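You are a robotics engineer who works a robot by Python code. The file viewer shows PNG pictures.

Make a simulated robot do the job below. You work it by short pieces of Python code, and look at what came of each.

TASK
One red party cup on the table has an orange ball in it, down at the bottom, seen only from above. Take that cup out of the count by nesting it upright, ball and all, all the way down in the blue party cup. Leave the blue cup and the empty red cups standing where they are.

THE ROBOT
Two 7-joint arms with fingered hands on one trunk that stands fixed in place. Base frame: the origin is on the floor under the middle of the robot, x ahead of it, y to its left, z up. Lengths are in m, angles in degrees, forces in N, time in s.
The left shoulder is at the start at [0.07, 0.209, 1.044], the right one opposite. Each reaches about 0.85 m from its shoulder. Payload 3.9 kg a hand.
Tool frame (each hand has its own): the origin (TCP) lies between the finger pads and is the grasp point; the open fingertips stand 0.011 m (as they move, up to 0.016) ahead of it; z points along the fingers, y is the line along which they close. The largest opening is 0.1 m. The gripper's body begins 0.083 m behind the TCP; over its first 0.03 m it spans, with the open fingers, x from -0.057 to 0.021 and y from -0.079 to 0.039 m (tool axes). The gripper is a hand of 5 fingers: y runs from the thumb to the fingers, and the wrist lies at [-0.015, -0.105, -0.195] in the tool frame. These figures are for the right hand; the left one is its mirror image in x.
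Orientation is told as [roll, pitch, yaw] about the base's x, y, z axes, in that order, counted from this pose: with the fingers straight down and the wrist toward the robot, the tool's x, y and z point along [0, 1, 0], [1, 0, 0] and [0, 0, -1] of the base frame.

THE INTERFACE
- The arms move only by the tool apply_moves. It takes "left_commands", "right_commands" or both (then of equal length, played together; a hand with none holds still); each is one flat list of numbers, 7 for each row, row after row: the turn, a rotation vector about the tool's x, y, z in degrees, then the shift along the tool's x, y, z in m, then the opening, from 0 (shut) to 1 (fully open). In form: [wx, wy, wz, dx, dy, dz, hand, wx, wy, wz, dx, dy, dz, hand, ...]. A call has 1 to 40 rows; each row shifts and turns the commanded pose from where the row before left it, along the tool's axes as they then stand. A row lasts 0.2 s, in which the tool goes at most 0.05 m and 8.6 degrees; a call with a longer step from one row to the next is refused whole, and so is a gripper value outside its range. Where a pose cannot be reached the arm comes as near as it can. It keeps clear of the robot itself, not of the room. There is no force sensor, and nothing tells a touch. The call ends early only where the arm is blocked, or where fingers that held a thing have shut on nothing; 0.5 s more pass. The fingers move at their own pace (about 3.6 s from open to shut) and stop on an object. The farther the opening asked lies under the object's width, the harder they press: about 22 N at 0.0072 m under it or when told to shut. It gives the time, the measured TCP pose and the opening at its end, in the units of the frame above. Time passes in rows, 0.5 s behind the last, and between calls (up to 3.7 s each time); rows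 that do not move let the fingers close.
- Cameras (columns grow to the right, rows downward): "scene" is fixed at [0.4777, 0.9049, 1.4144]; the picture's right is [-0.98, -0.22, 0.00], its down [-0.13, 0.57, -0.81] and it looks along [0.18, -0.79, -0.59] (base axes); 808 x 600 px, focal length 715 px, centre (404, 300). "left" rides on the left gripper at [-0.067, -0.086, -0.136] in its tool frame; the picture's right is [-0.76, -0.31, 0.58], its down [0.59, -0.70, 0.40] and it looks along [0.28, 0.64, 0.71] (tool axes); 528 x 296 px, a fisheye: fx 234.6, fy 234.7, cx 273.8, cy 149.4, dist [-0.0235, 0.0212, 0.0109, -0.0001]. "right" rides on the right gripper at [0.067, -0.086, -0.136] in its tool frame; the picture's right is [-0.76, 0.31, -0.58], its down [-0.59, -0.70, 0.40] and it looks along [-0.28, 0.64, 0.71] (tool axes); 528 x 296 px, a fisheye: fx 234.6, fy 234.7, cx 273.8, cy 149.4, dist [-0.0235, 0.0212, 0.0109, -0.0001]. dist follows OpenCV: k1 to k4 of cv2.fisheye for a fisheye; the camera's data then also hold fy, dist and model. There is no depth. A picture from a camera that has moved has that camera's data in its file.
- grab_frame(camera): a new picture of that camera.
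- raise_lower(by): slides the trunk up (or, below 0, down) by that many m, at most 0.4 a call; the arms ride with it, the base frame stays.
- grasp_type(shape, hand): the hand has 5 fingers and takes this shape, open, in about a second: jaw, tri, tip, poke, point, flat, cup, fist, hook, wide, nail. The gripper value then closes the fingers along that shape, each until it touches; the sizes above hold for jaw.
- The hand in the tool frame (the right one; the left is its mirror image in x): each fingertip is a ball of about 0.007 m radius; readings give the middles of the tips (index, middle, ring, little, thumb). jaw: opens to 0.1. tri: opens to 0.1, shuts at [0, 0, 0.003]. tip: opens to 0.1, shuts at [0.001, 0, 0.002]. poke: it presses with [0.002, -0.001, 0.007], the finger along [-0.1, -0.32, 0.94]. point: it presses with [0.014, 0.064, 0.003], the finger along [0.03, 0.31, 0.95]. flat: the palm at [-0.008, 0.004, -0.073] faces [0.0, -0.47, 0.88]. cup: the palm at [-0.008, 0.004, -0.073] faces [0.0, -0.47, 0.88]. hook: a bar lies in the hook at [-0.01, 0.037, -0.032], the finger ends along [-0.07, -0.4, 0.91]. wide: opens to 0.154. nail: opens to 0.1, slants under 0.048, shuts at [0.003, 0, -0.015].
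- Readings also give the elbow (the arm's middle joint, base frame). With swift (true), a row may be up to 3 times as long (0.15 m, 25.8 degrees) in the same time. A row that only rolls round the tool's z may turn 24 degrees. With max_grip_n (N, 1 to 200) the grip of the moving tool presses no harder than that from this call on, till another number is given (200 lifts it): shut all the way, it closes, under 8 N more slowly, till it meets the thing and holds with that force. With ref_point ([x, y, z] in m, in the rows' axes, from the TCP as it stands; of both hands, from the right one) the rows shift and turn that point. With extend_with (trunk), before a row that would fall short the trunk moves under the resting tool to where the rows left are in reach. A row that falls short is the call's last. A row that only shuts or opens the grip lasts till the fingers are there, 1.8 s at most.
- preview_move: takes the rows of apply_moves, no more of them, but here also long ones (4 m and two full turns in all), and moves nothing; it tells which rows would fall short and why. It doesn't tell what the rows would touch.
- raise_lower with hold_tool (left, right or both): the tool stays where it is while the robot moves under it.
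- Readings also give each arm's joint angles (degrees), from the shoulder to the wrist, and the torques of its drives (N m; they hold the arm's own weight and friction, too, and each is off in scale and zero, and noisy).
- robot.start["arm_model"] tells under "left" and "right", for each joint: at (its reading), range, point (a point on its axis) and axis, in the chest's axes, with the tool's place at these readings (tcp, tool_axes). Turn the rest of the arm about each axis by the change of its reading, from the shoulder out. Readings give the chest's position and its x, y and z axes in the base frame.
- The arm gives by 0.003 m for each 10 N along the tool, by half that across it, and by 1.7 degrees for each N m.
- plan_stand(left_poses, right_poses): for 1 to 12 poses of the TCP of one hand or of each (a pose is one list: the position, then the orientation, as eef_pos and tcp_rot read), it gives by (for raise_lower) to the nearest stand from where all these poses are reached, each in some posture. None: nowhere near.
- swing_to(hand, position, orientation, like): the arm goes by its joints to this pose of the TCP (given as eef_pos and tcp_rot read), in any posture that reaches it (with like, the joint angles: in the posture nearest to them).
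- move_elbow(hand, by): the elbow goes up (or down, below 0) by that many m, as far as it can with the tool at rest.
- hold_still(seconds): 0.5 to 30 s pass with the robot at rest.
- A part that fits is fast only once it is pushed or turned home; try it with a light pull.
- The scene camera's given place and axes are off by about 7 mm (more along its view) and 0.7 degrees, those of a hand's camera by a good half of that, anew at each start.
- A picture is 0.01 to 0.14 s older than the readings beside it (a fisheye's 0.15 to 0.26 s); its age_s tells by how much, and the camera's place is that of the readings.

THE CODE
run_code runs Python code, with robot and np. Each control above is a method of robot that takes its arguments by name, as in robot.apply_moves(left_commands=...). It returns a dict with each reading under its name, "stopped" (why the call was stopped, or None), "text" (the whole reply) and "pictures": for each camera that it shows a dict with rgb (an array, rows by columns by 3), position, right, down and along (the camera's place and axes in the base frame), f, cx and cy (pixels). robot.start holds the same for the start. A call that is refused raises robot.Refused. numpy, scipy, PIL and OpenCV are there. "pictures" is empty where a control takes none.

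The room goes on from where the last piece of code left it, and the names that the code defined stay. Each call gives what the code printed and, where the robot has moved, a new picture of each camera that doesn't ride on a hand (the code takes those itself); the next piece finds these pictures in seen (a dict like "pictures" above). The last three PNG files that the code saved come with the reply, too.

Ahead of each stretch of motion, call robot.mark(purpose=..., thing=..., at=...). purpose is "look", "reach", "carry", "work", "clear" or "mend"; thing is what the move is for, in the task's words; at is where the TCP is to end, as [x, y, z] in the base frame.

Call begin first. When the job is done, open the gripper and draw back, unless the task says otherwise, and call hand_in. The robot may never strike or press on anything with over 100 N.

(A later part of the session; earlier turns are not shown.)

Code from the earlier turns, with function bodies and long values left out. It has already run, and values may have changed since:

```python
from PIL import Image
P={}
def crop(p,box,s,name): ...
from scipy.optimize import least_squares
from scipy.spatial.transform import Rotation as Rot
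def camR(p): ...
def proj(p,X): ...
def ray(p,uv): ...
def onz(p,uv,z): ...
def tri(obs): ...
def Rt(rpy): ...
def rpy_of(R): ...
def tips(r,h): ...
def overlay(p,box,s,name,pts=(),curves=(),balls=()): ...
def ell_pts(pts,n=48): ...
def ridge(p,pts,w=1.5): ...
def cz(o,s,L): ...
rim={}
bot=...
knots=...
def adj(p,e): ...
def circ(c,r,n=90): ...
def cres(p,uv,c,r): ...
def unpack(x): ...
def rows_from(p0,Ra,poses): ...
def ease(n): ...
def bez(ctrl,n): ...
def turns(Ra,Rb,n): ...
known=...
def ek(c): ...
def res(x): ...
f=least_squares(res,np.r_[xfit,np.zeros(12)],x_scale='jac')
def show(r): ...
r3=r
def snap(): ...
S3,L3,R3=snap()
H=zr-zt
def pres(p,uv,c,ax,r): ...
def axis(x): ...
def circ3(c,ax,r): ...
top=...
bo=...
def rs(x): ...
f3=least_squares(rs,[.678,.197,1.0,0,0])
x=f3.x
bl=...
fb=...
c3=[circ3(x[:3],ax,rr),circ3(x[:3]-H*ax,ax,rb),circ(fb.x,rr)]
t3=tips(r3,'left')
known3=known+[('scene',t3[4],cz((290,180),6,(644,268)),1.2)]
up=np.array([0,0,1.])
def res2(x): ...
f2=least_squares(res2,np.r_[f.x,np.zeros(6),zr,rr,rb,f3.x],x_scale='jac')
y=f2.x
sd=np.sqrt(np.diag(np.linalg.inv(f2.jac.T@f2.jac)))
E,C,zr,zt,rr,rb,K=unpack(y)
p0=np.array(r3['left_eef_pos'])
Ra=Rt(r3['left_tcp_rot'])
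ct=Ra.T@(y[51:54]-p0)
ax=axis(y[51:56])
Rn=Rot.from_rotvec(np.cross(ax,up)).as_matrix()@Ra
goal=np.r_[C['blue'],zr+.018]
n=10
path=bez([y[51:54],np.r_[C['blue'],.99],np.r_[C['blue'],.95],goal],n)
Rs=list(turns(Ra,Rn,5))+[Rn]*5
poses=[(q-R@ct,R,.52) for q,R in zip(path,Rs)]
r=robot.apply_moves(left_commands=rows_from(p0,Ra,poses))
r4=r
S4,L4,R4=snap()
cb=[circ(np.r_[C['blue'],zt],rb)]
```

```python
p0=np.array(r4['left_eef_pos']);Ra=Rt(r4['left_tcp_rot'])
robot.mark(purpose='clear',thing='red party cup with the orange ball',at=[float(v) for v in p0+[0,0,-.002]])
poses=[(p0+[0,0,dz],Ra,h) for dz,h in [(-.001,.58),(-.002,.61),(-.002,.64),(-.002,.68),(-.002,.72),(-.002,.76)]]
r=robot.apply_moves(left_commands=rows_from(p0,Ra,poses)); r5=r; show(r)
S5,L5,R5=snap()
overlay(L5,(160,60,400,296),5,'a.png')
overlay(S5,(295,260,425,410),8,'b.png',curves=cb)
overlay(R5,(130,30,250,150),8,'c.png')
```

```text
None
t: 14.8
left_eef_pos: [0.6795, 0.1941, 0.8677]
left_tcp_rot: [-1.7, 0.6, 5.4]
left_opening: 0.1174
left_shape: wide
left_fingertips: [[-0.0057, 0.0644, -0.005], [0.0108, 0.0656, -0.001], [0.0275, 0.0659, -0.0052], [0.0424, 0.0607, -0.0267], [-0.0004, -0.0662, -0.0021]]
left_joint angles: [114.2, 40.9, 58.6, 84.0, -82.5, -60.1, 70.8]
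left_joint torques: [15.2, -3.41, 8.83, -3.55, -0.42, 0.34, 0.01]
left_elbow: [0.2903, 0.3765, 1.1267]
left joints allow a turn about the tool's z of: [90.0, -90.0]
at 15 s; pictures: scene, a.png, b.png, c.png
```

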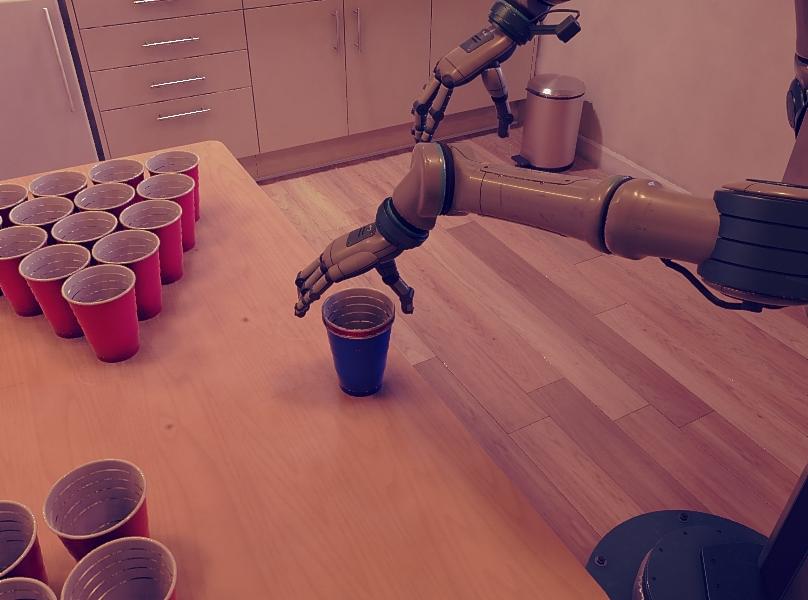

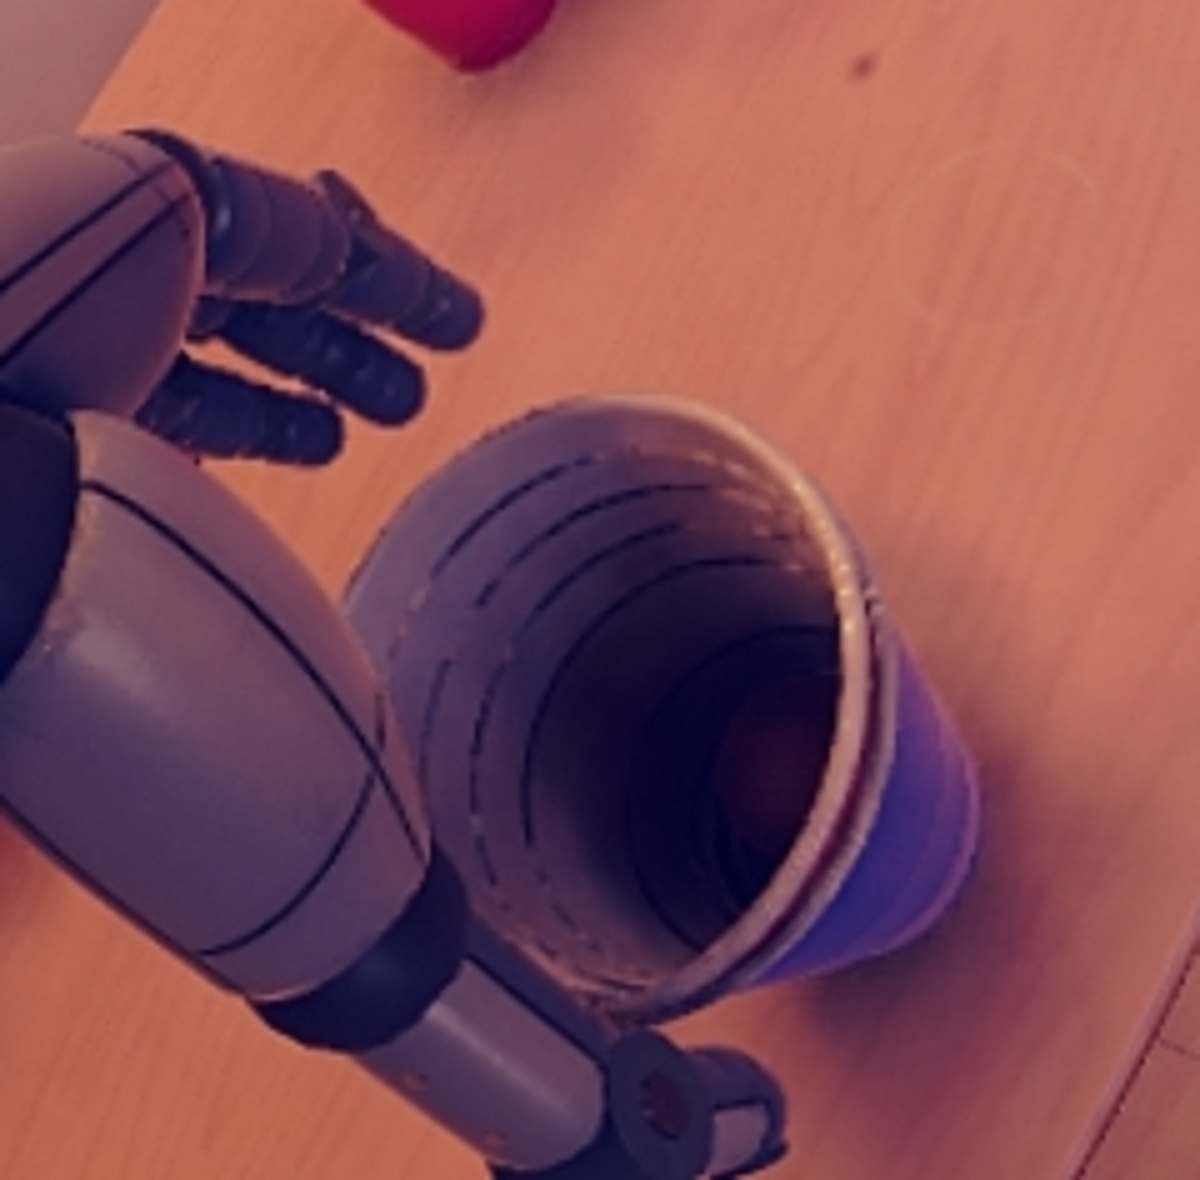

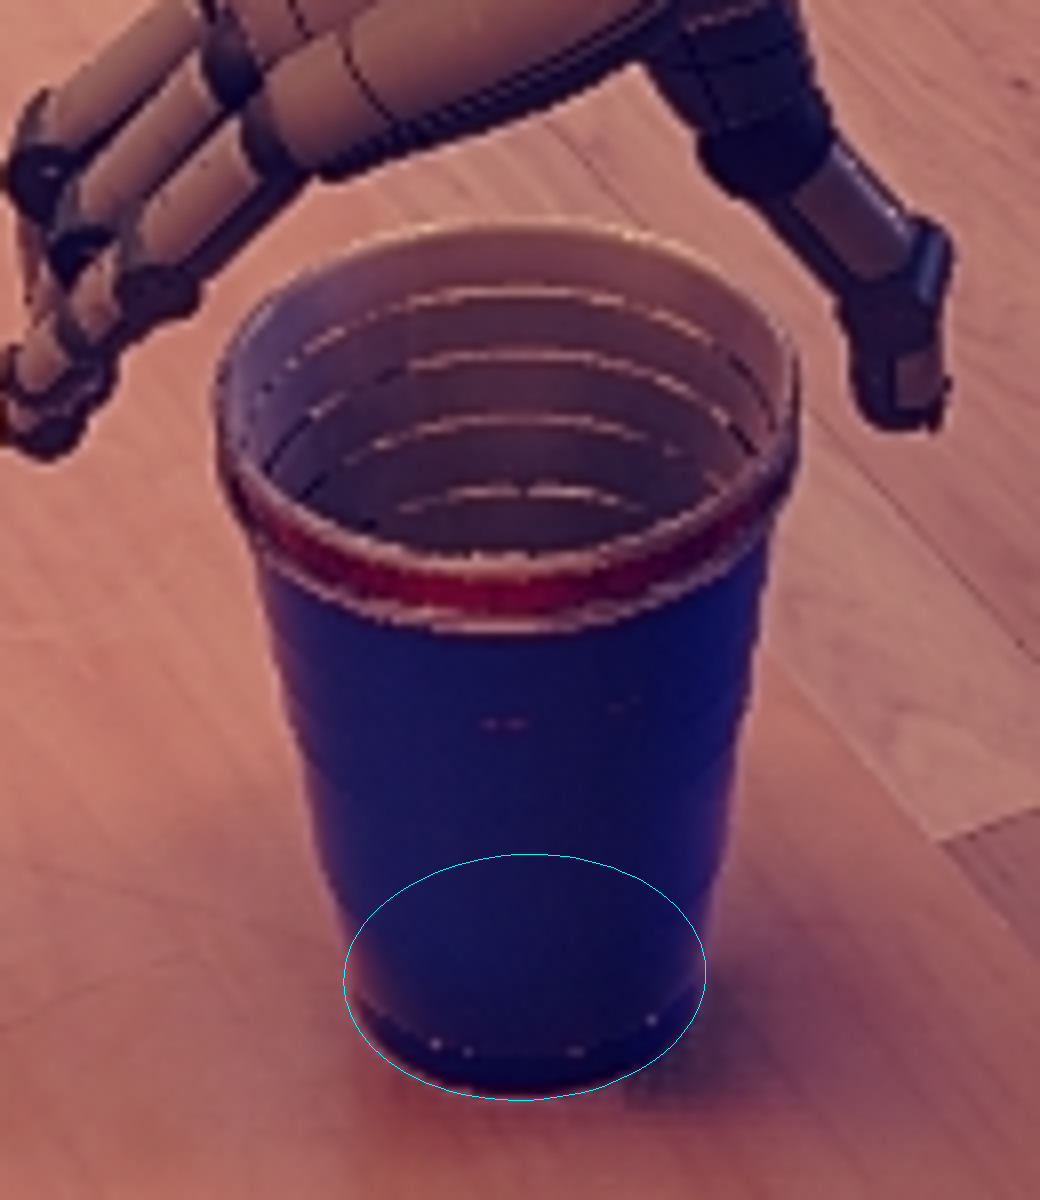

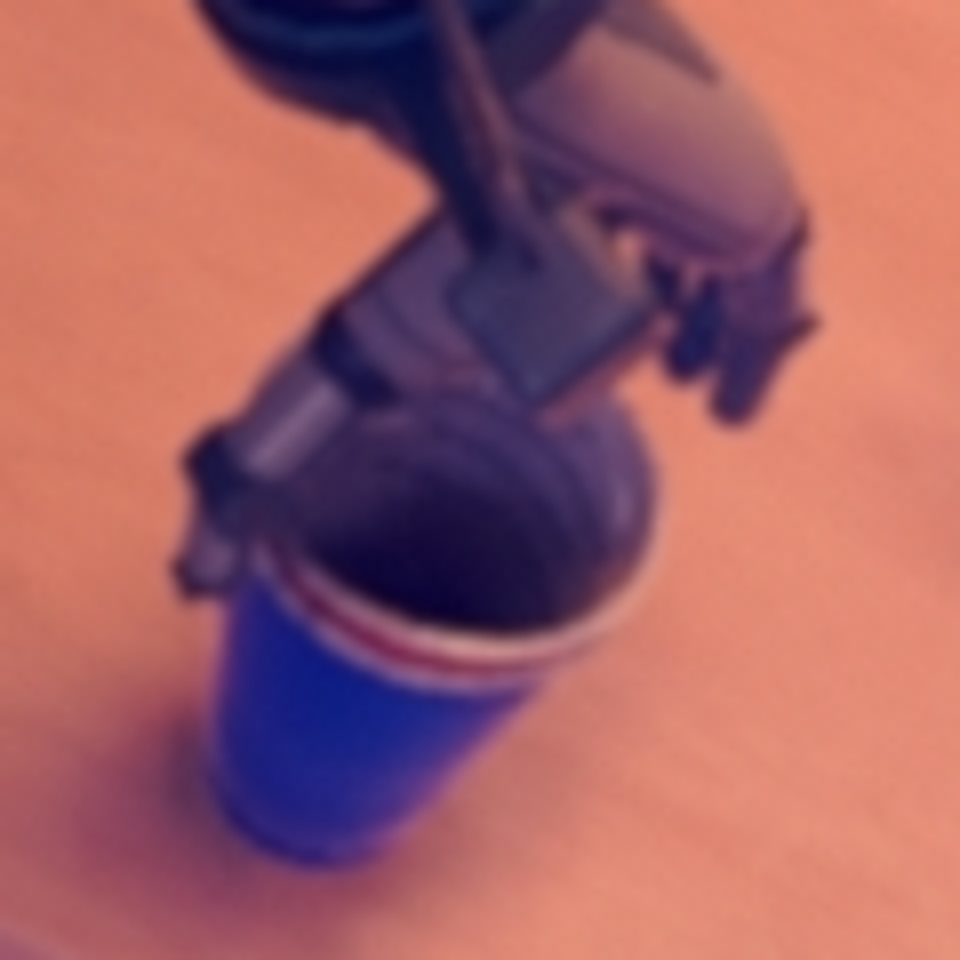

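```python
tp=[(S5,cz((295,260),8,[(222,410),(250,320),(350,250),(500,222),(630,234),(740,290),(792,380),(755,480),(650,545),(520,567),(400,557),(290,510)])),
    (L5,cz((160,60),5,[(352,595),(400,520),(480,445),(560,408),(640,401),(720,423),(790,478),(835,555),(856,650),(848,760),(810,860),(750,935),(690,978)])),
    (R5,cz((130,30),8,[(320,585),(400,628),(480,648),(560,635),(625,590),(660,510)]))]
bp=[(S5,cz((295,260),8,[(270,555),(340,595),(420,618),(500,625),(600,613),(680,588),(750,540)])),
    (L5,cz((160,60),5,[(873,605),(886,680),(882,760),(855,840),(805,915),(750,968)])),
    (R5,cz((130,30),8,[(300,615),(370,660),(460,683),(530,675)]))]
ft=least_squares(lambda x:np.concatenate([pres(p,uv,x[:3],axis(x),x[5]) for p,uv in tp]),[*C['blue'],.868,0,0,.046]); print('red',ft.x,np.degrees(ft.x[3:5]),np.round(ft.fun,1))
fb=least_squares(lambda x:np.concatenate([pres(p,uv,x[:3],up,ft.x[5]) for p,uv in bp]),[*C['blue'],.858]); print('blue',fb.x,np.round(fb.fun,1))
st=cz((305,280),8,[(372,892),(430,900),(460,900),(565,868),(597,843),(330,878)])
for r_ in (.030,.031,.032,.033):
    fs=least_squares(lambda x:pres(S5,st,np.r_[C['blue'],x[0]],up,r_),[.75]); print(r_,fs.x-zt,np.round(fs.fun,1))
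# average several frames for a clean look
acc=np.mean([robot.grab_frame(camera='left')['pictures']['left']['rgb'].astype(float) for i in range(8)],0)
q=dict(L5); q['rgb']=(255*(acc/255)**.5).astype(np.uint8); overlay(q,(220,130,370,280),7,'a.png')
acc=np.mean([robot.grab_frame(camera='scene')['pictures']['scene']['rgb'].astype(float) for i in range(8)],0)
q=dict(S5); q['rgb']=(255*(acc/255)**.6).astype(np.uint8); overlay(q,(310,280,410,405),9,'b.png')
q=dict(L3); q['rgb']=(255*(L3['rgb']/255)**.5).astype(np.uint8); overlay(q,(300,180,390,275),10,'c.png')
```

```text
red [ 0.674   0.1992  0.8692 -0.0243  0.0111  0.0454] [-1.391  0.638] [ 0.4  0.4  0.3 -0.1  0.6  0.2 -0.3 -0.3 -0.2 -0.3  0.2  0.4  0.  -0.3  0.1  0.2 -0.3 -0.4 -0.4 -0.4 -0.2  0.3  0.6  0.1 -0.7  0.7  0.3  0.8  0.3
 -0.2 -0.1]
blue [0.6744 0.199  0.857 ] [ 0.4 -0.1 -0.2 -0.3 -0.5 -0.1 -0.1 -0.9 -0.7 -0.   0.  -0.2 -0.1  1.2  1.1  1.   0.8]
0.03 [0.0077] [-0.2 -0.3 -0.2  0.2  0.5  0.3]
0.031 [0.0087] [-0.1 -0.2 -0.1  0.1  0.3  0.2]
0.032 [0.0098] [-0.1 -0.1  0.1  0.1  0.   0.1]
0.033 [0.0109] [-0.1  0.   0.2 -0.  -0.2  0. ]
at 15 s; pictures: a.png, b.png, c.png
```

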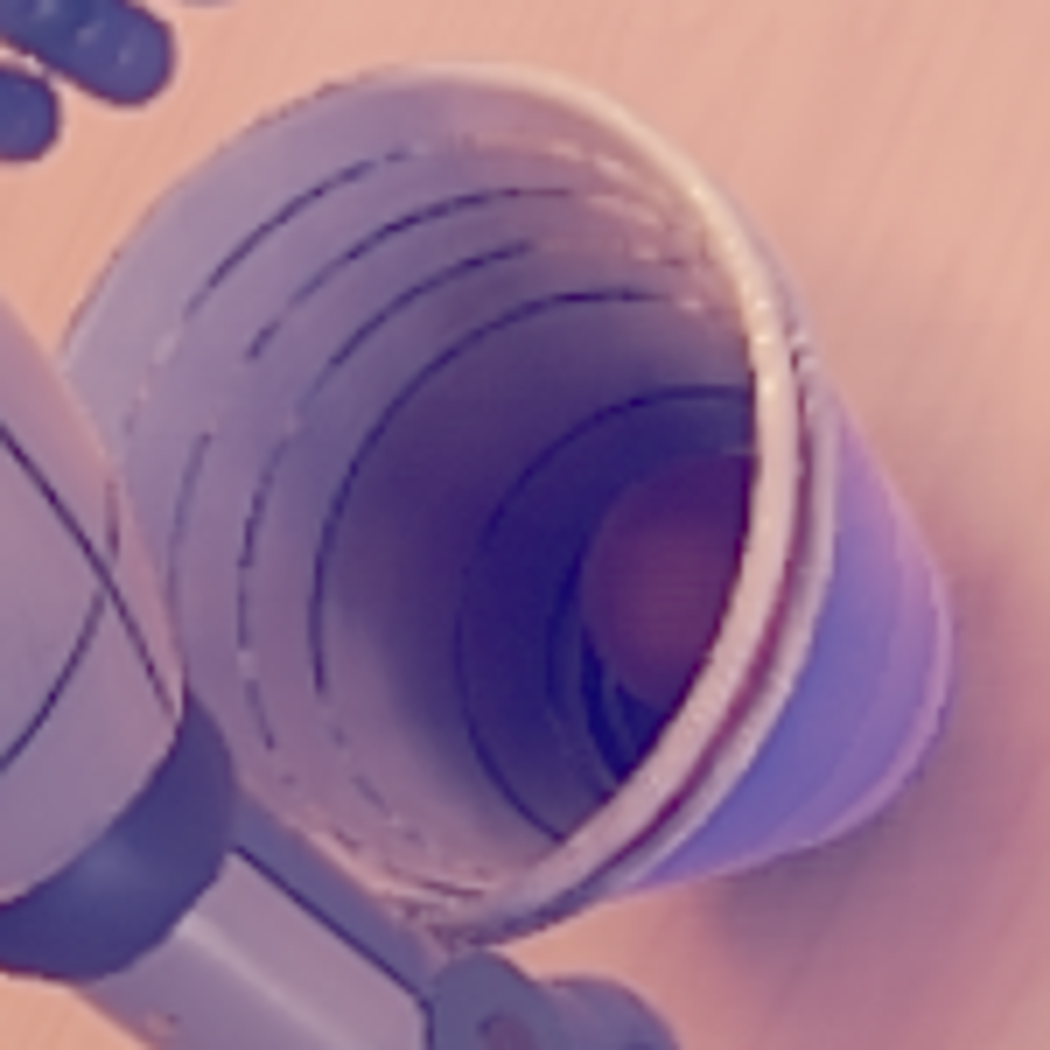

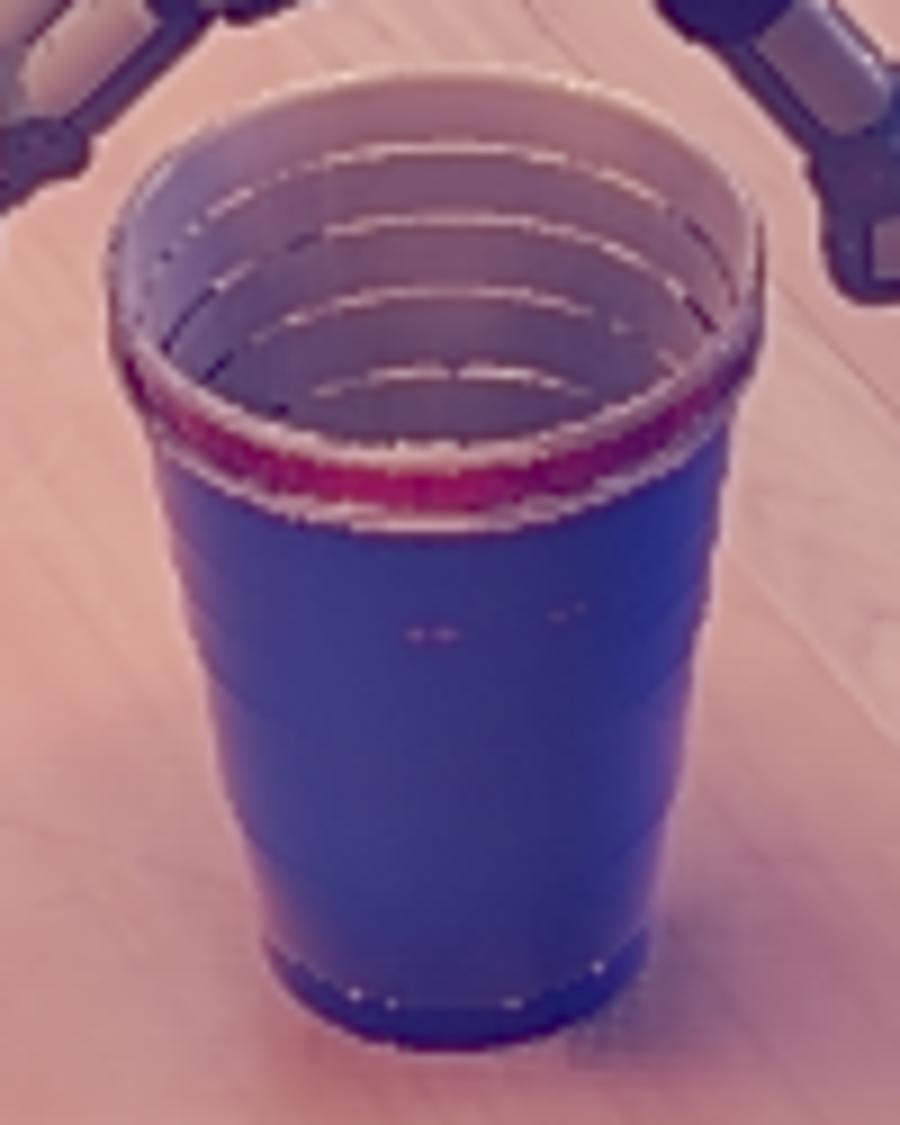

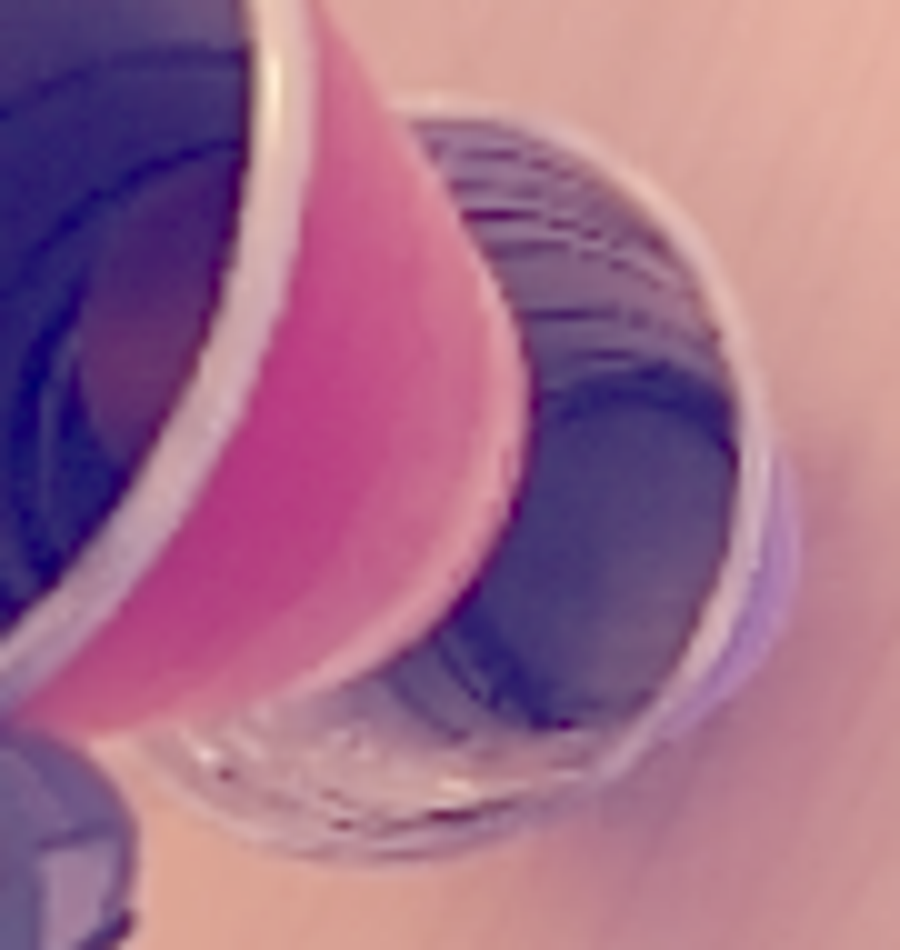

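```python
p0=np.array(r5['left_eef_pos']);Ra=Rt(r5['left_tcp_rot']); Rp=Rt([0,0,5.4])
cc=np.array([.6743,.199]); h=np.r_[cc,.889]-Rp@[.003,-.0005,0]
robot.mark(purpose='work',thing='red party cup, pressed all the way down in the blue party cup',at=[float(h[0]),float(h[1]),.881])
n=5; path=bez([p0,np.r_[p0[:2],h[2]],h],n)
poses=[(q,R,o) for q,R,o in zip(path,turns(Ra,Rp,n),[.76,.75,.72,.67,.62])]+[(h,Rp,.5)]
r=robot.apply_moves(left_commands=rows_from(p0,Ra,poses)); r6=r; show(r); print(h)
t=tips(r,'left'); print(np.c_[t,np.linalg.norm(t[:,:2]-cc,axis=1)])
S6,L6,R6=snap()
overlay(L6,(160,60,400,296),4,'a.png')
overlay(S6,(295,260,425,410),8,'b.png',balls=[(X,.007) for X in t])
```

```text
None
t: 17.7
left_eef_pos: [0.6757, 0.1972, 0.8899]
left_tcp_rot: [-0.3, -0.3, 5.2]
left_opening: 0.0732
left_shape: wide
left_fingertips: [[-0.0053, 0.0453, 0.0032], [0.011, 0.0449, 0.0041], [0.0272, 0.0463, 0.0], [0.0429, 0.0446, -0.0161], [-0.0003, -0.0438, 0.0023]]
left_joint angles: [117.3, 41.2, 58.0, 85.7, -81.7, -62.8, 71.7]
left_joint torques: [15.1, -3.57, 8.87, -3.85, -0.46, 0.32, 0.03]
left_elbow: [0.2829, 0.3798, 1.1381]
left joints allow a turn about the tool's z of: [90.0, -90.0]
[0.6751 0.1961 0.889 ]
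[[0.7213 0.196  0.887  0.0471]
 [0.7194 0.2122 0.886  0.047 ]
 [0.7193 0.2285 0.89   0.0538]
 [0.7161 0.244  0.906  0.0615]
 [0.6321 0.1929 0.8874 0.0426]]
at 18 s; pictures: scene, a.png, b.png
```

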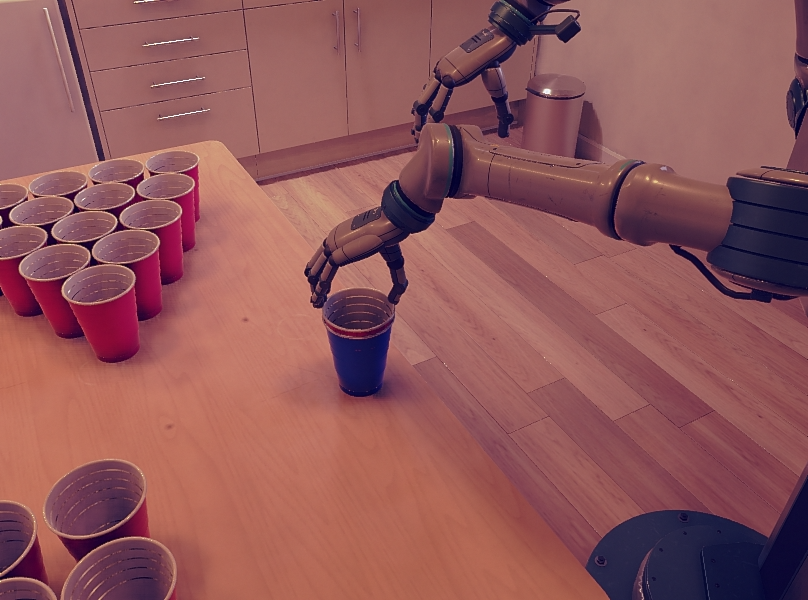

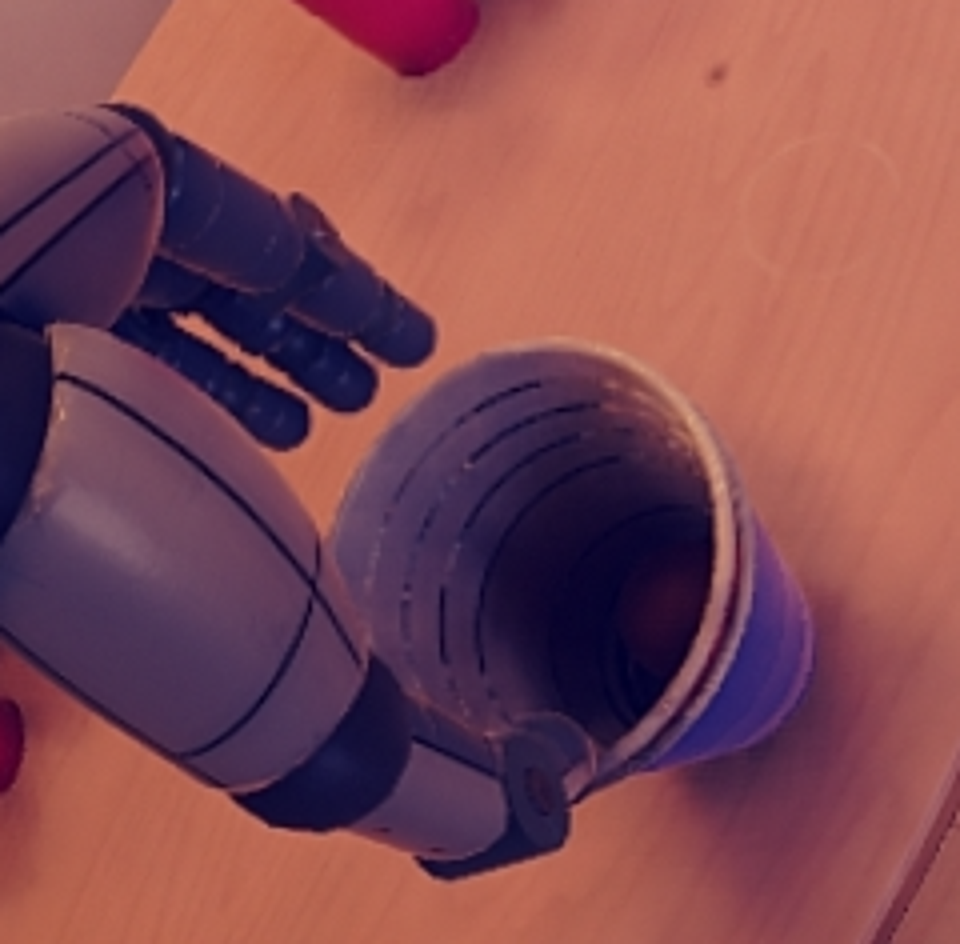

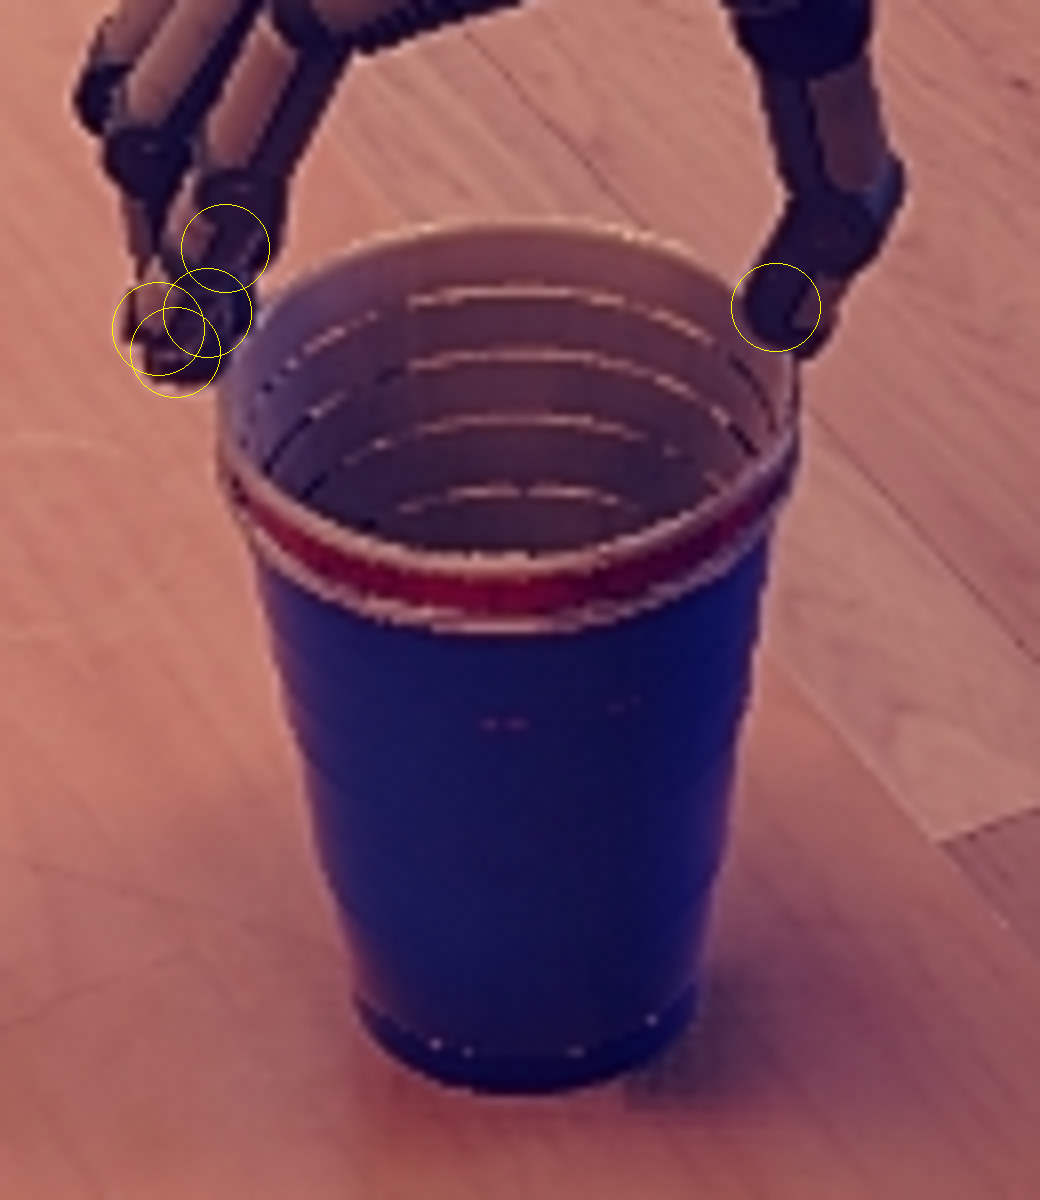

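```python
p0=np.array(r6['left_eef_pos']);Ra=Rt(r6['left_tcp_rot']); Rp=Rt([-.3,-.7,5.2])
e=p0+[-.002,0,-.0113]; n=5
path=bez([p0,p0+[-.002,0,-.003],e],n)
r=robot.apply_moves(left_commands=rows_from(p0,Ra,[(q,R,.5) for q,R in zip(path,turns(Ra,Rp,n))])); r7=r; show(r); print(e)
t=tips(r,'left'); print(np.c_[t,np.linalg.norm(t[:,:2]-cc,axis=1)])
S7,L7,R7=snap()
overlay(L7,(160,60,400,296),4,'a.png')
overlay(S7,(295,260,425,410),8,'b.png')
```

```text
None
t: 18.9
left_eef_pos: [0.6735, 0.197, 0.8793]
left_tcp_rot: [-0.3, -0.3, 5.2]
left_opening: 0.0774
left_shape: wide
left_fingertips: [[-0.0055, 0.0462, 0.0039], [0.011, 0.0449, 0.0041], [0.0272, 0.0463, 0.0], [0.0429, 0.0446, -0.0161], [0.001, -0.0458, 0.0026]]
left_joint angles: [116.8, 41.4, 57.1, 86.6, -83.3, -61.5, 72.7]
left_joint torques: [13.71, -2.95, 8.13, -3.22, -0.43, 0.32, 0.08]
left_elbow: [0.2831, 0.381, 1.1359]
left joints allow a turn about the tool's z of: [90.0, -100.0]
[0.6737 0.1972 0.8786]
[[0.72   0.1957 0.8757 0.0458]
 [0.7172 0.212  0.8754 0.0449]
 [0.7171 0.2283 0.8794 0.0519]
 [0.7139 0.2438 0.8954 0.0598]
 [0.6278 0.1938 0.8765 0.0468]]
at 19 s; pictures: scene, a.png, b.png
```

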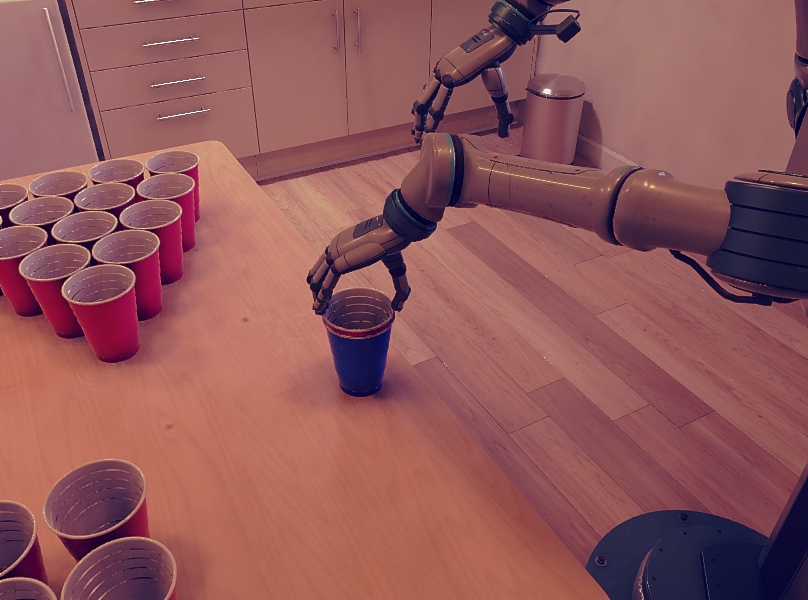

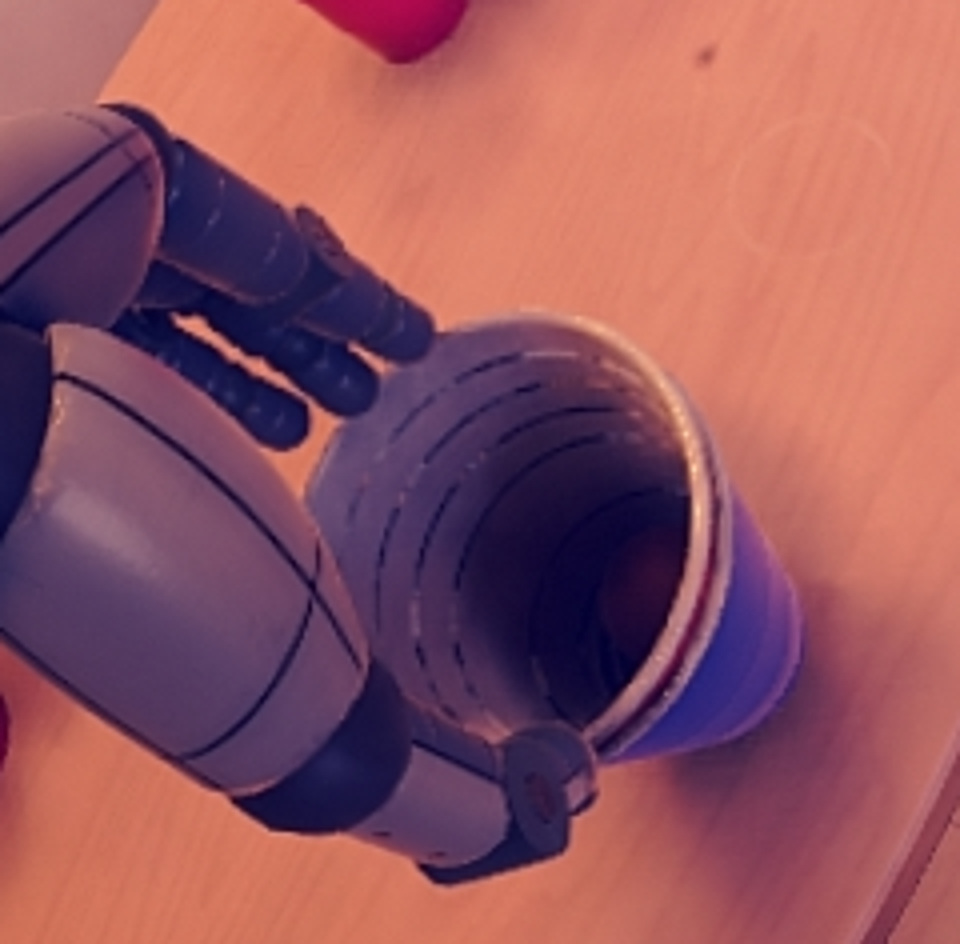

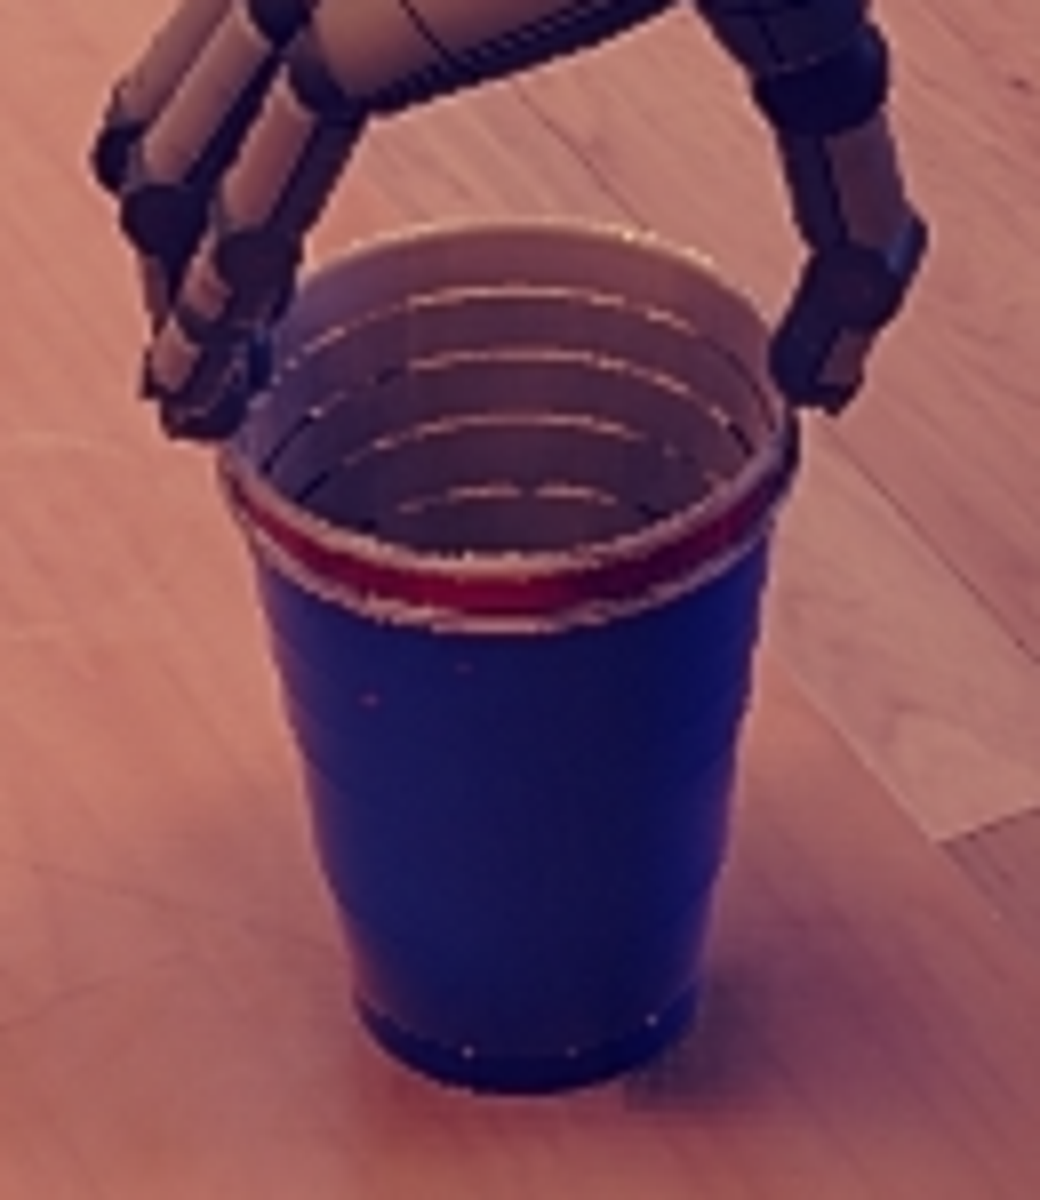

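```python
p0=np.array(r7['left_eef_pos']);Ra=Rt(r7['left_tcp_rot'])
e=np.array([.62,.27,1.03]); n=9
robot.mark(purpose='clear',thing='red party cup nested in the blue party cup',at=[float(v) for v in e])
path=bez([p0,p0+[0,0,.11],e],n)
r=robot.apply_moves(left_commands=rows_from(p0,Ra,[(q,Ra,o) for q,o in zip(path,[.5,.5,.56,.62,.68,.74,.8,.86,.92])])); show(r)
S8,L8,R8=snap()
overlay(L8,(0,0,528,296),3,'a.png')
overlay(S8,(295,260,425,410),7,'b.png')
Image.fromarray(np.clip(np.abs(S8['rgb'].astype(int)-P['scene']['rgb'])*3,0,255).astype(np.uint8)).save('c.png')
```

```text
None
t: 21.2
left_eef_pos: [0.6193, 0.2691, 1.0283]
left_tcp_rot: [-0.3, -0.3, 5.2]
left_opening: 0.1413
left_shape: wide
left_fingertips: [[-0.0069, 0.076, -0.0139], [0.0113, 0.0783, -0.0103], [0.0283, 0.0771, -0.0137], [0.0451, 0.0712, -0.0363], [-0.0004, -0.08, -0.0108]]
left_joint angles: [133.8, 54.4, 61.3, 91.1, -65.9, -81.0, 63.4]
left_joint torques: [11.95, -6.55, 8.82, -3.58, -0.54, 0.44, 0.0]
left_elbow: [0.2148, 0.4267, 1.1622]
left joints allow a turn about the tool's z of: [100.0, -110.0]
at 21 s; pictures: scene, a.png, b.png, c.png
```

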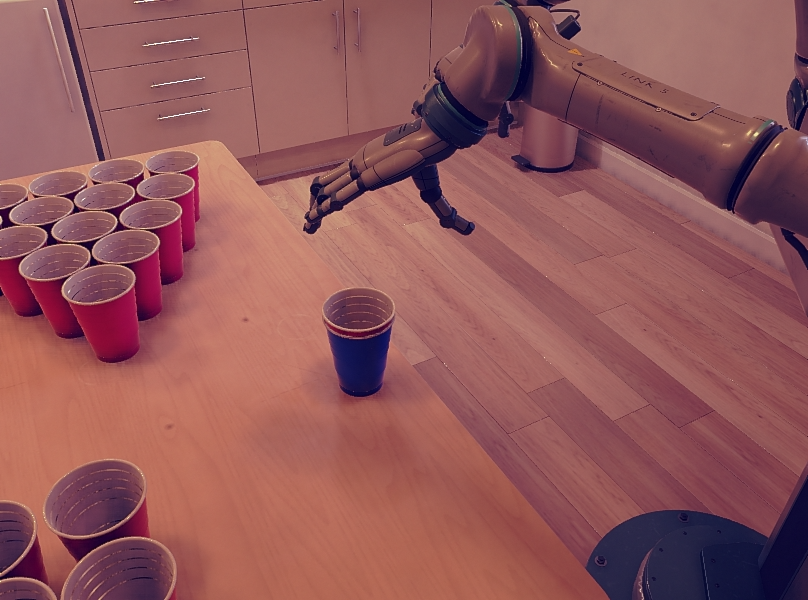

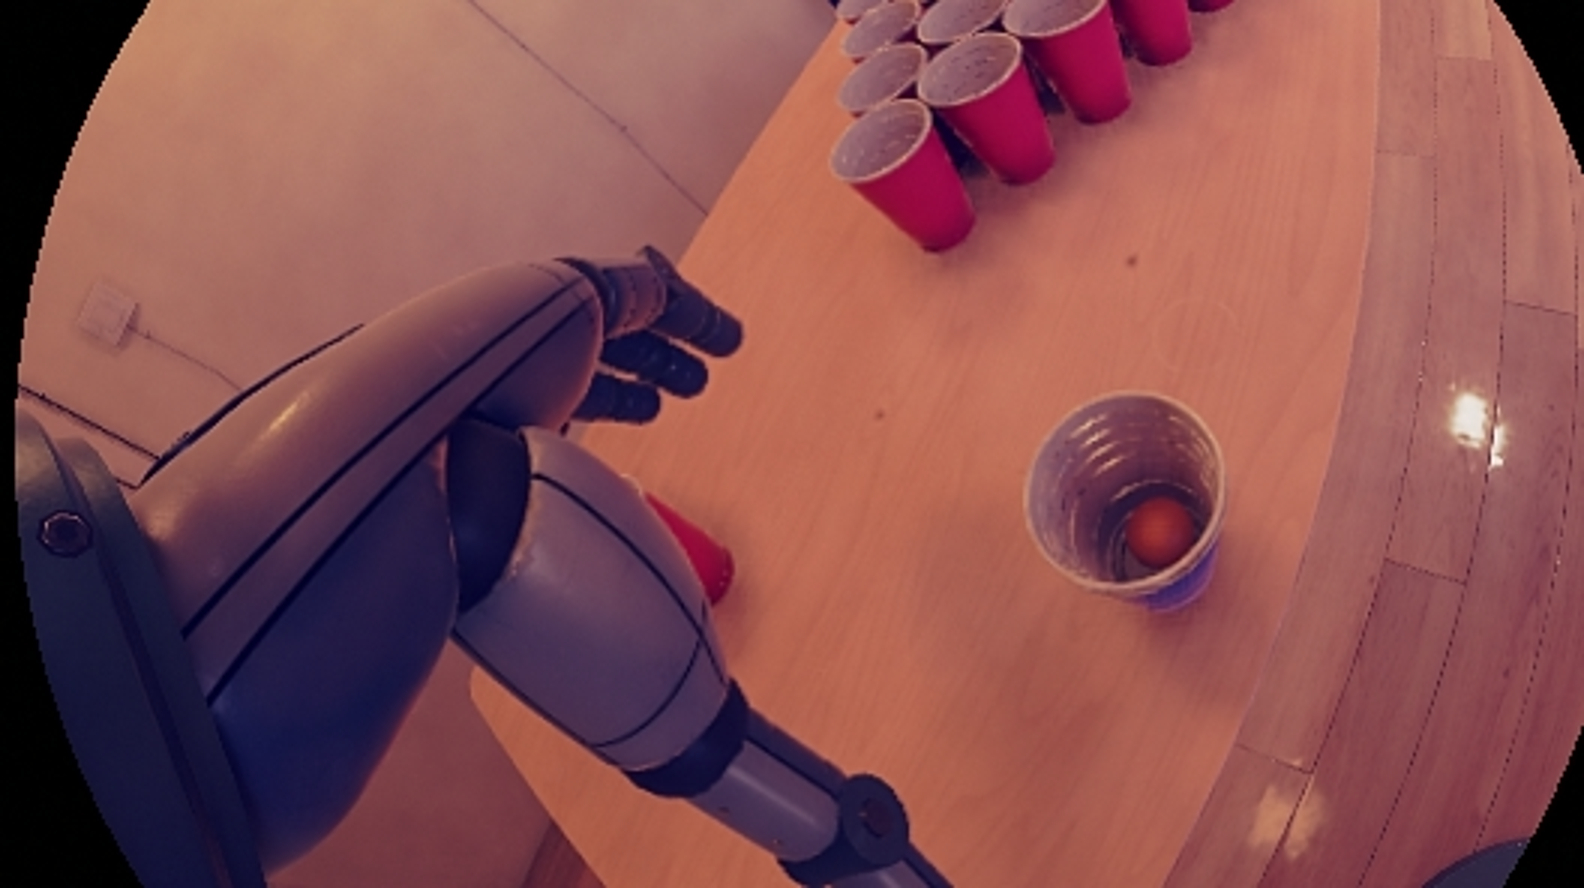

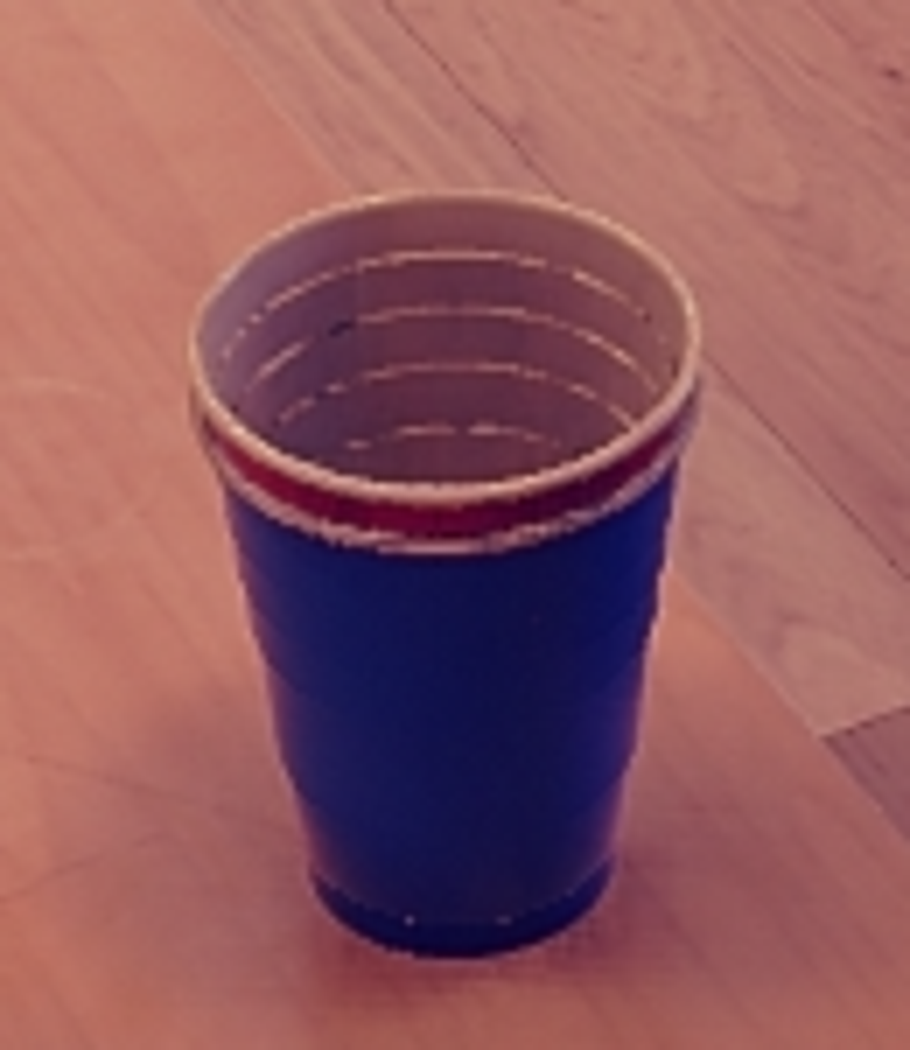

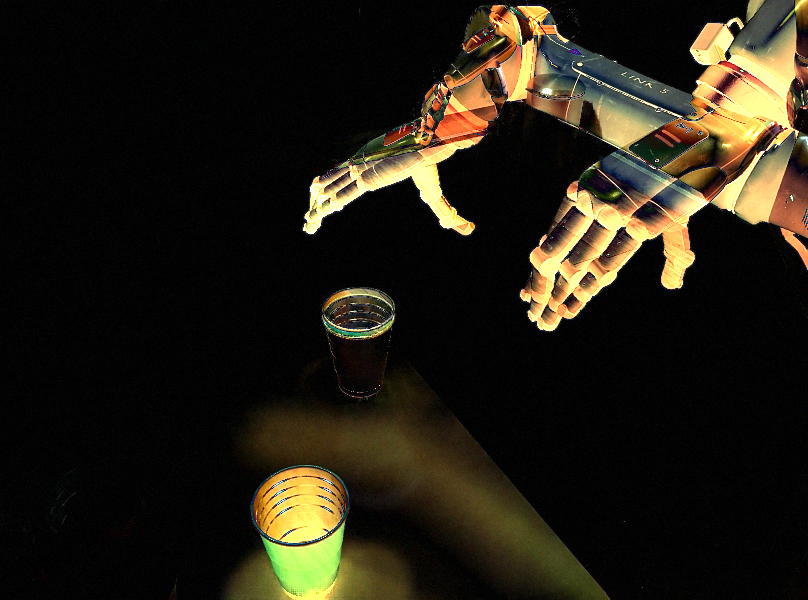

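Request:
hand_in()

```text
Handed in.
```

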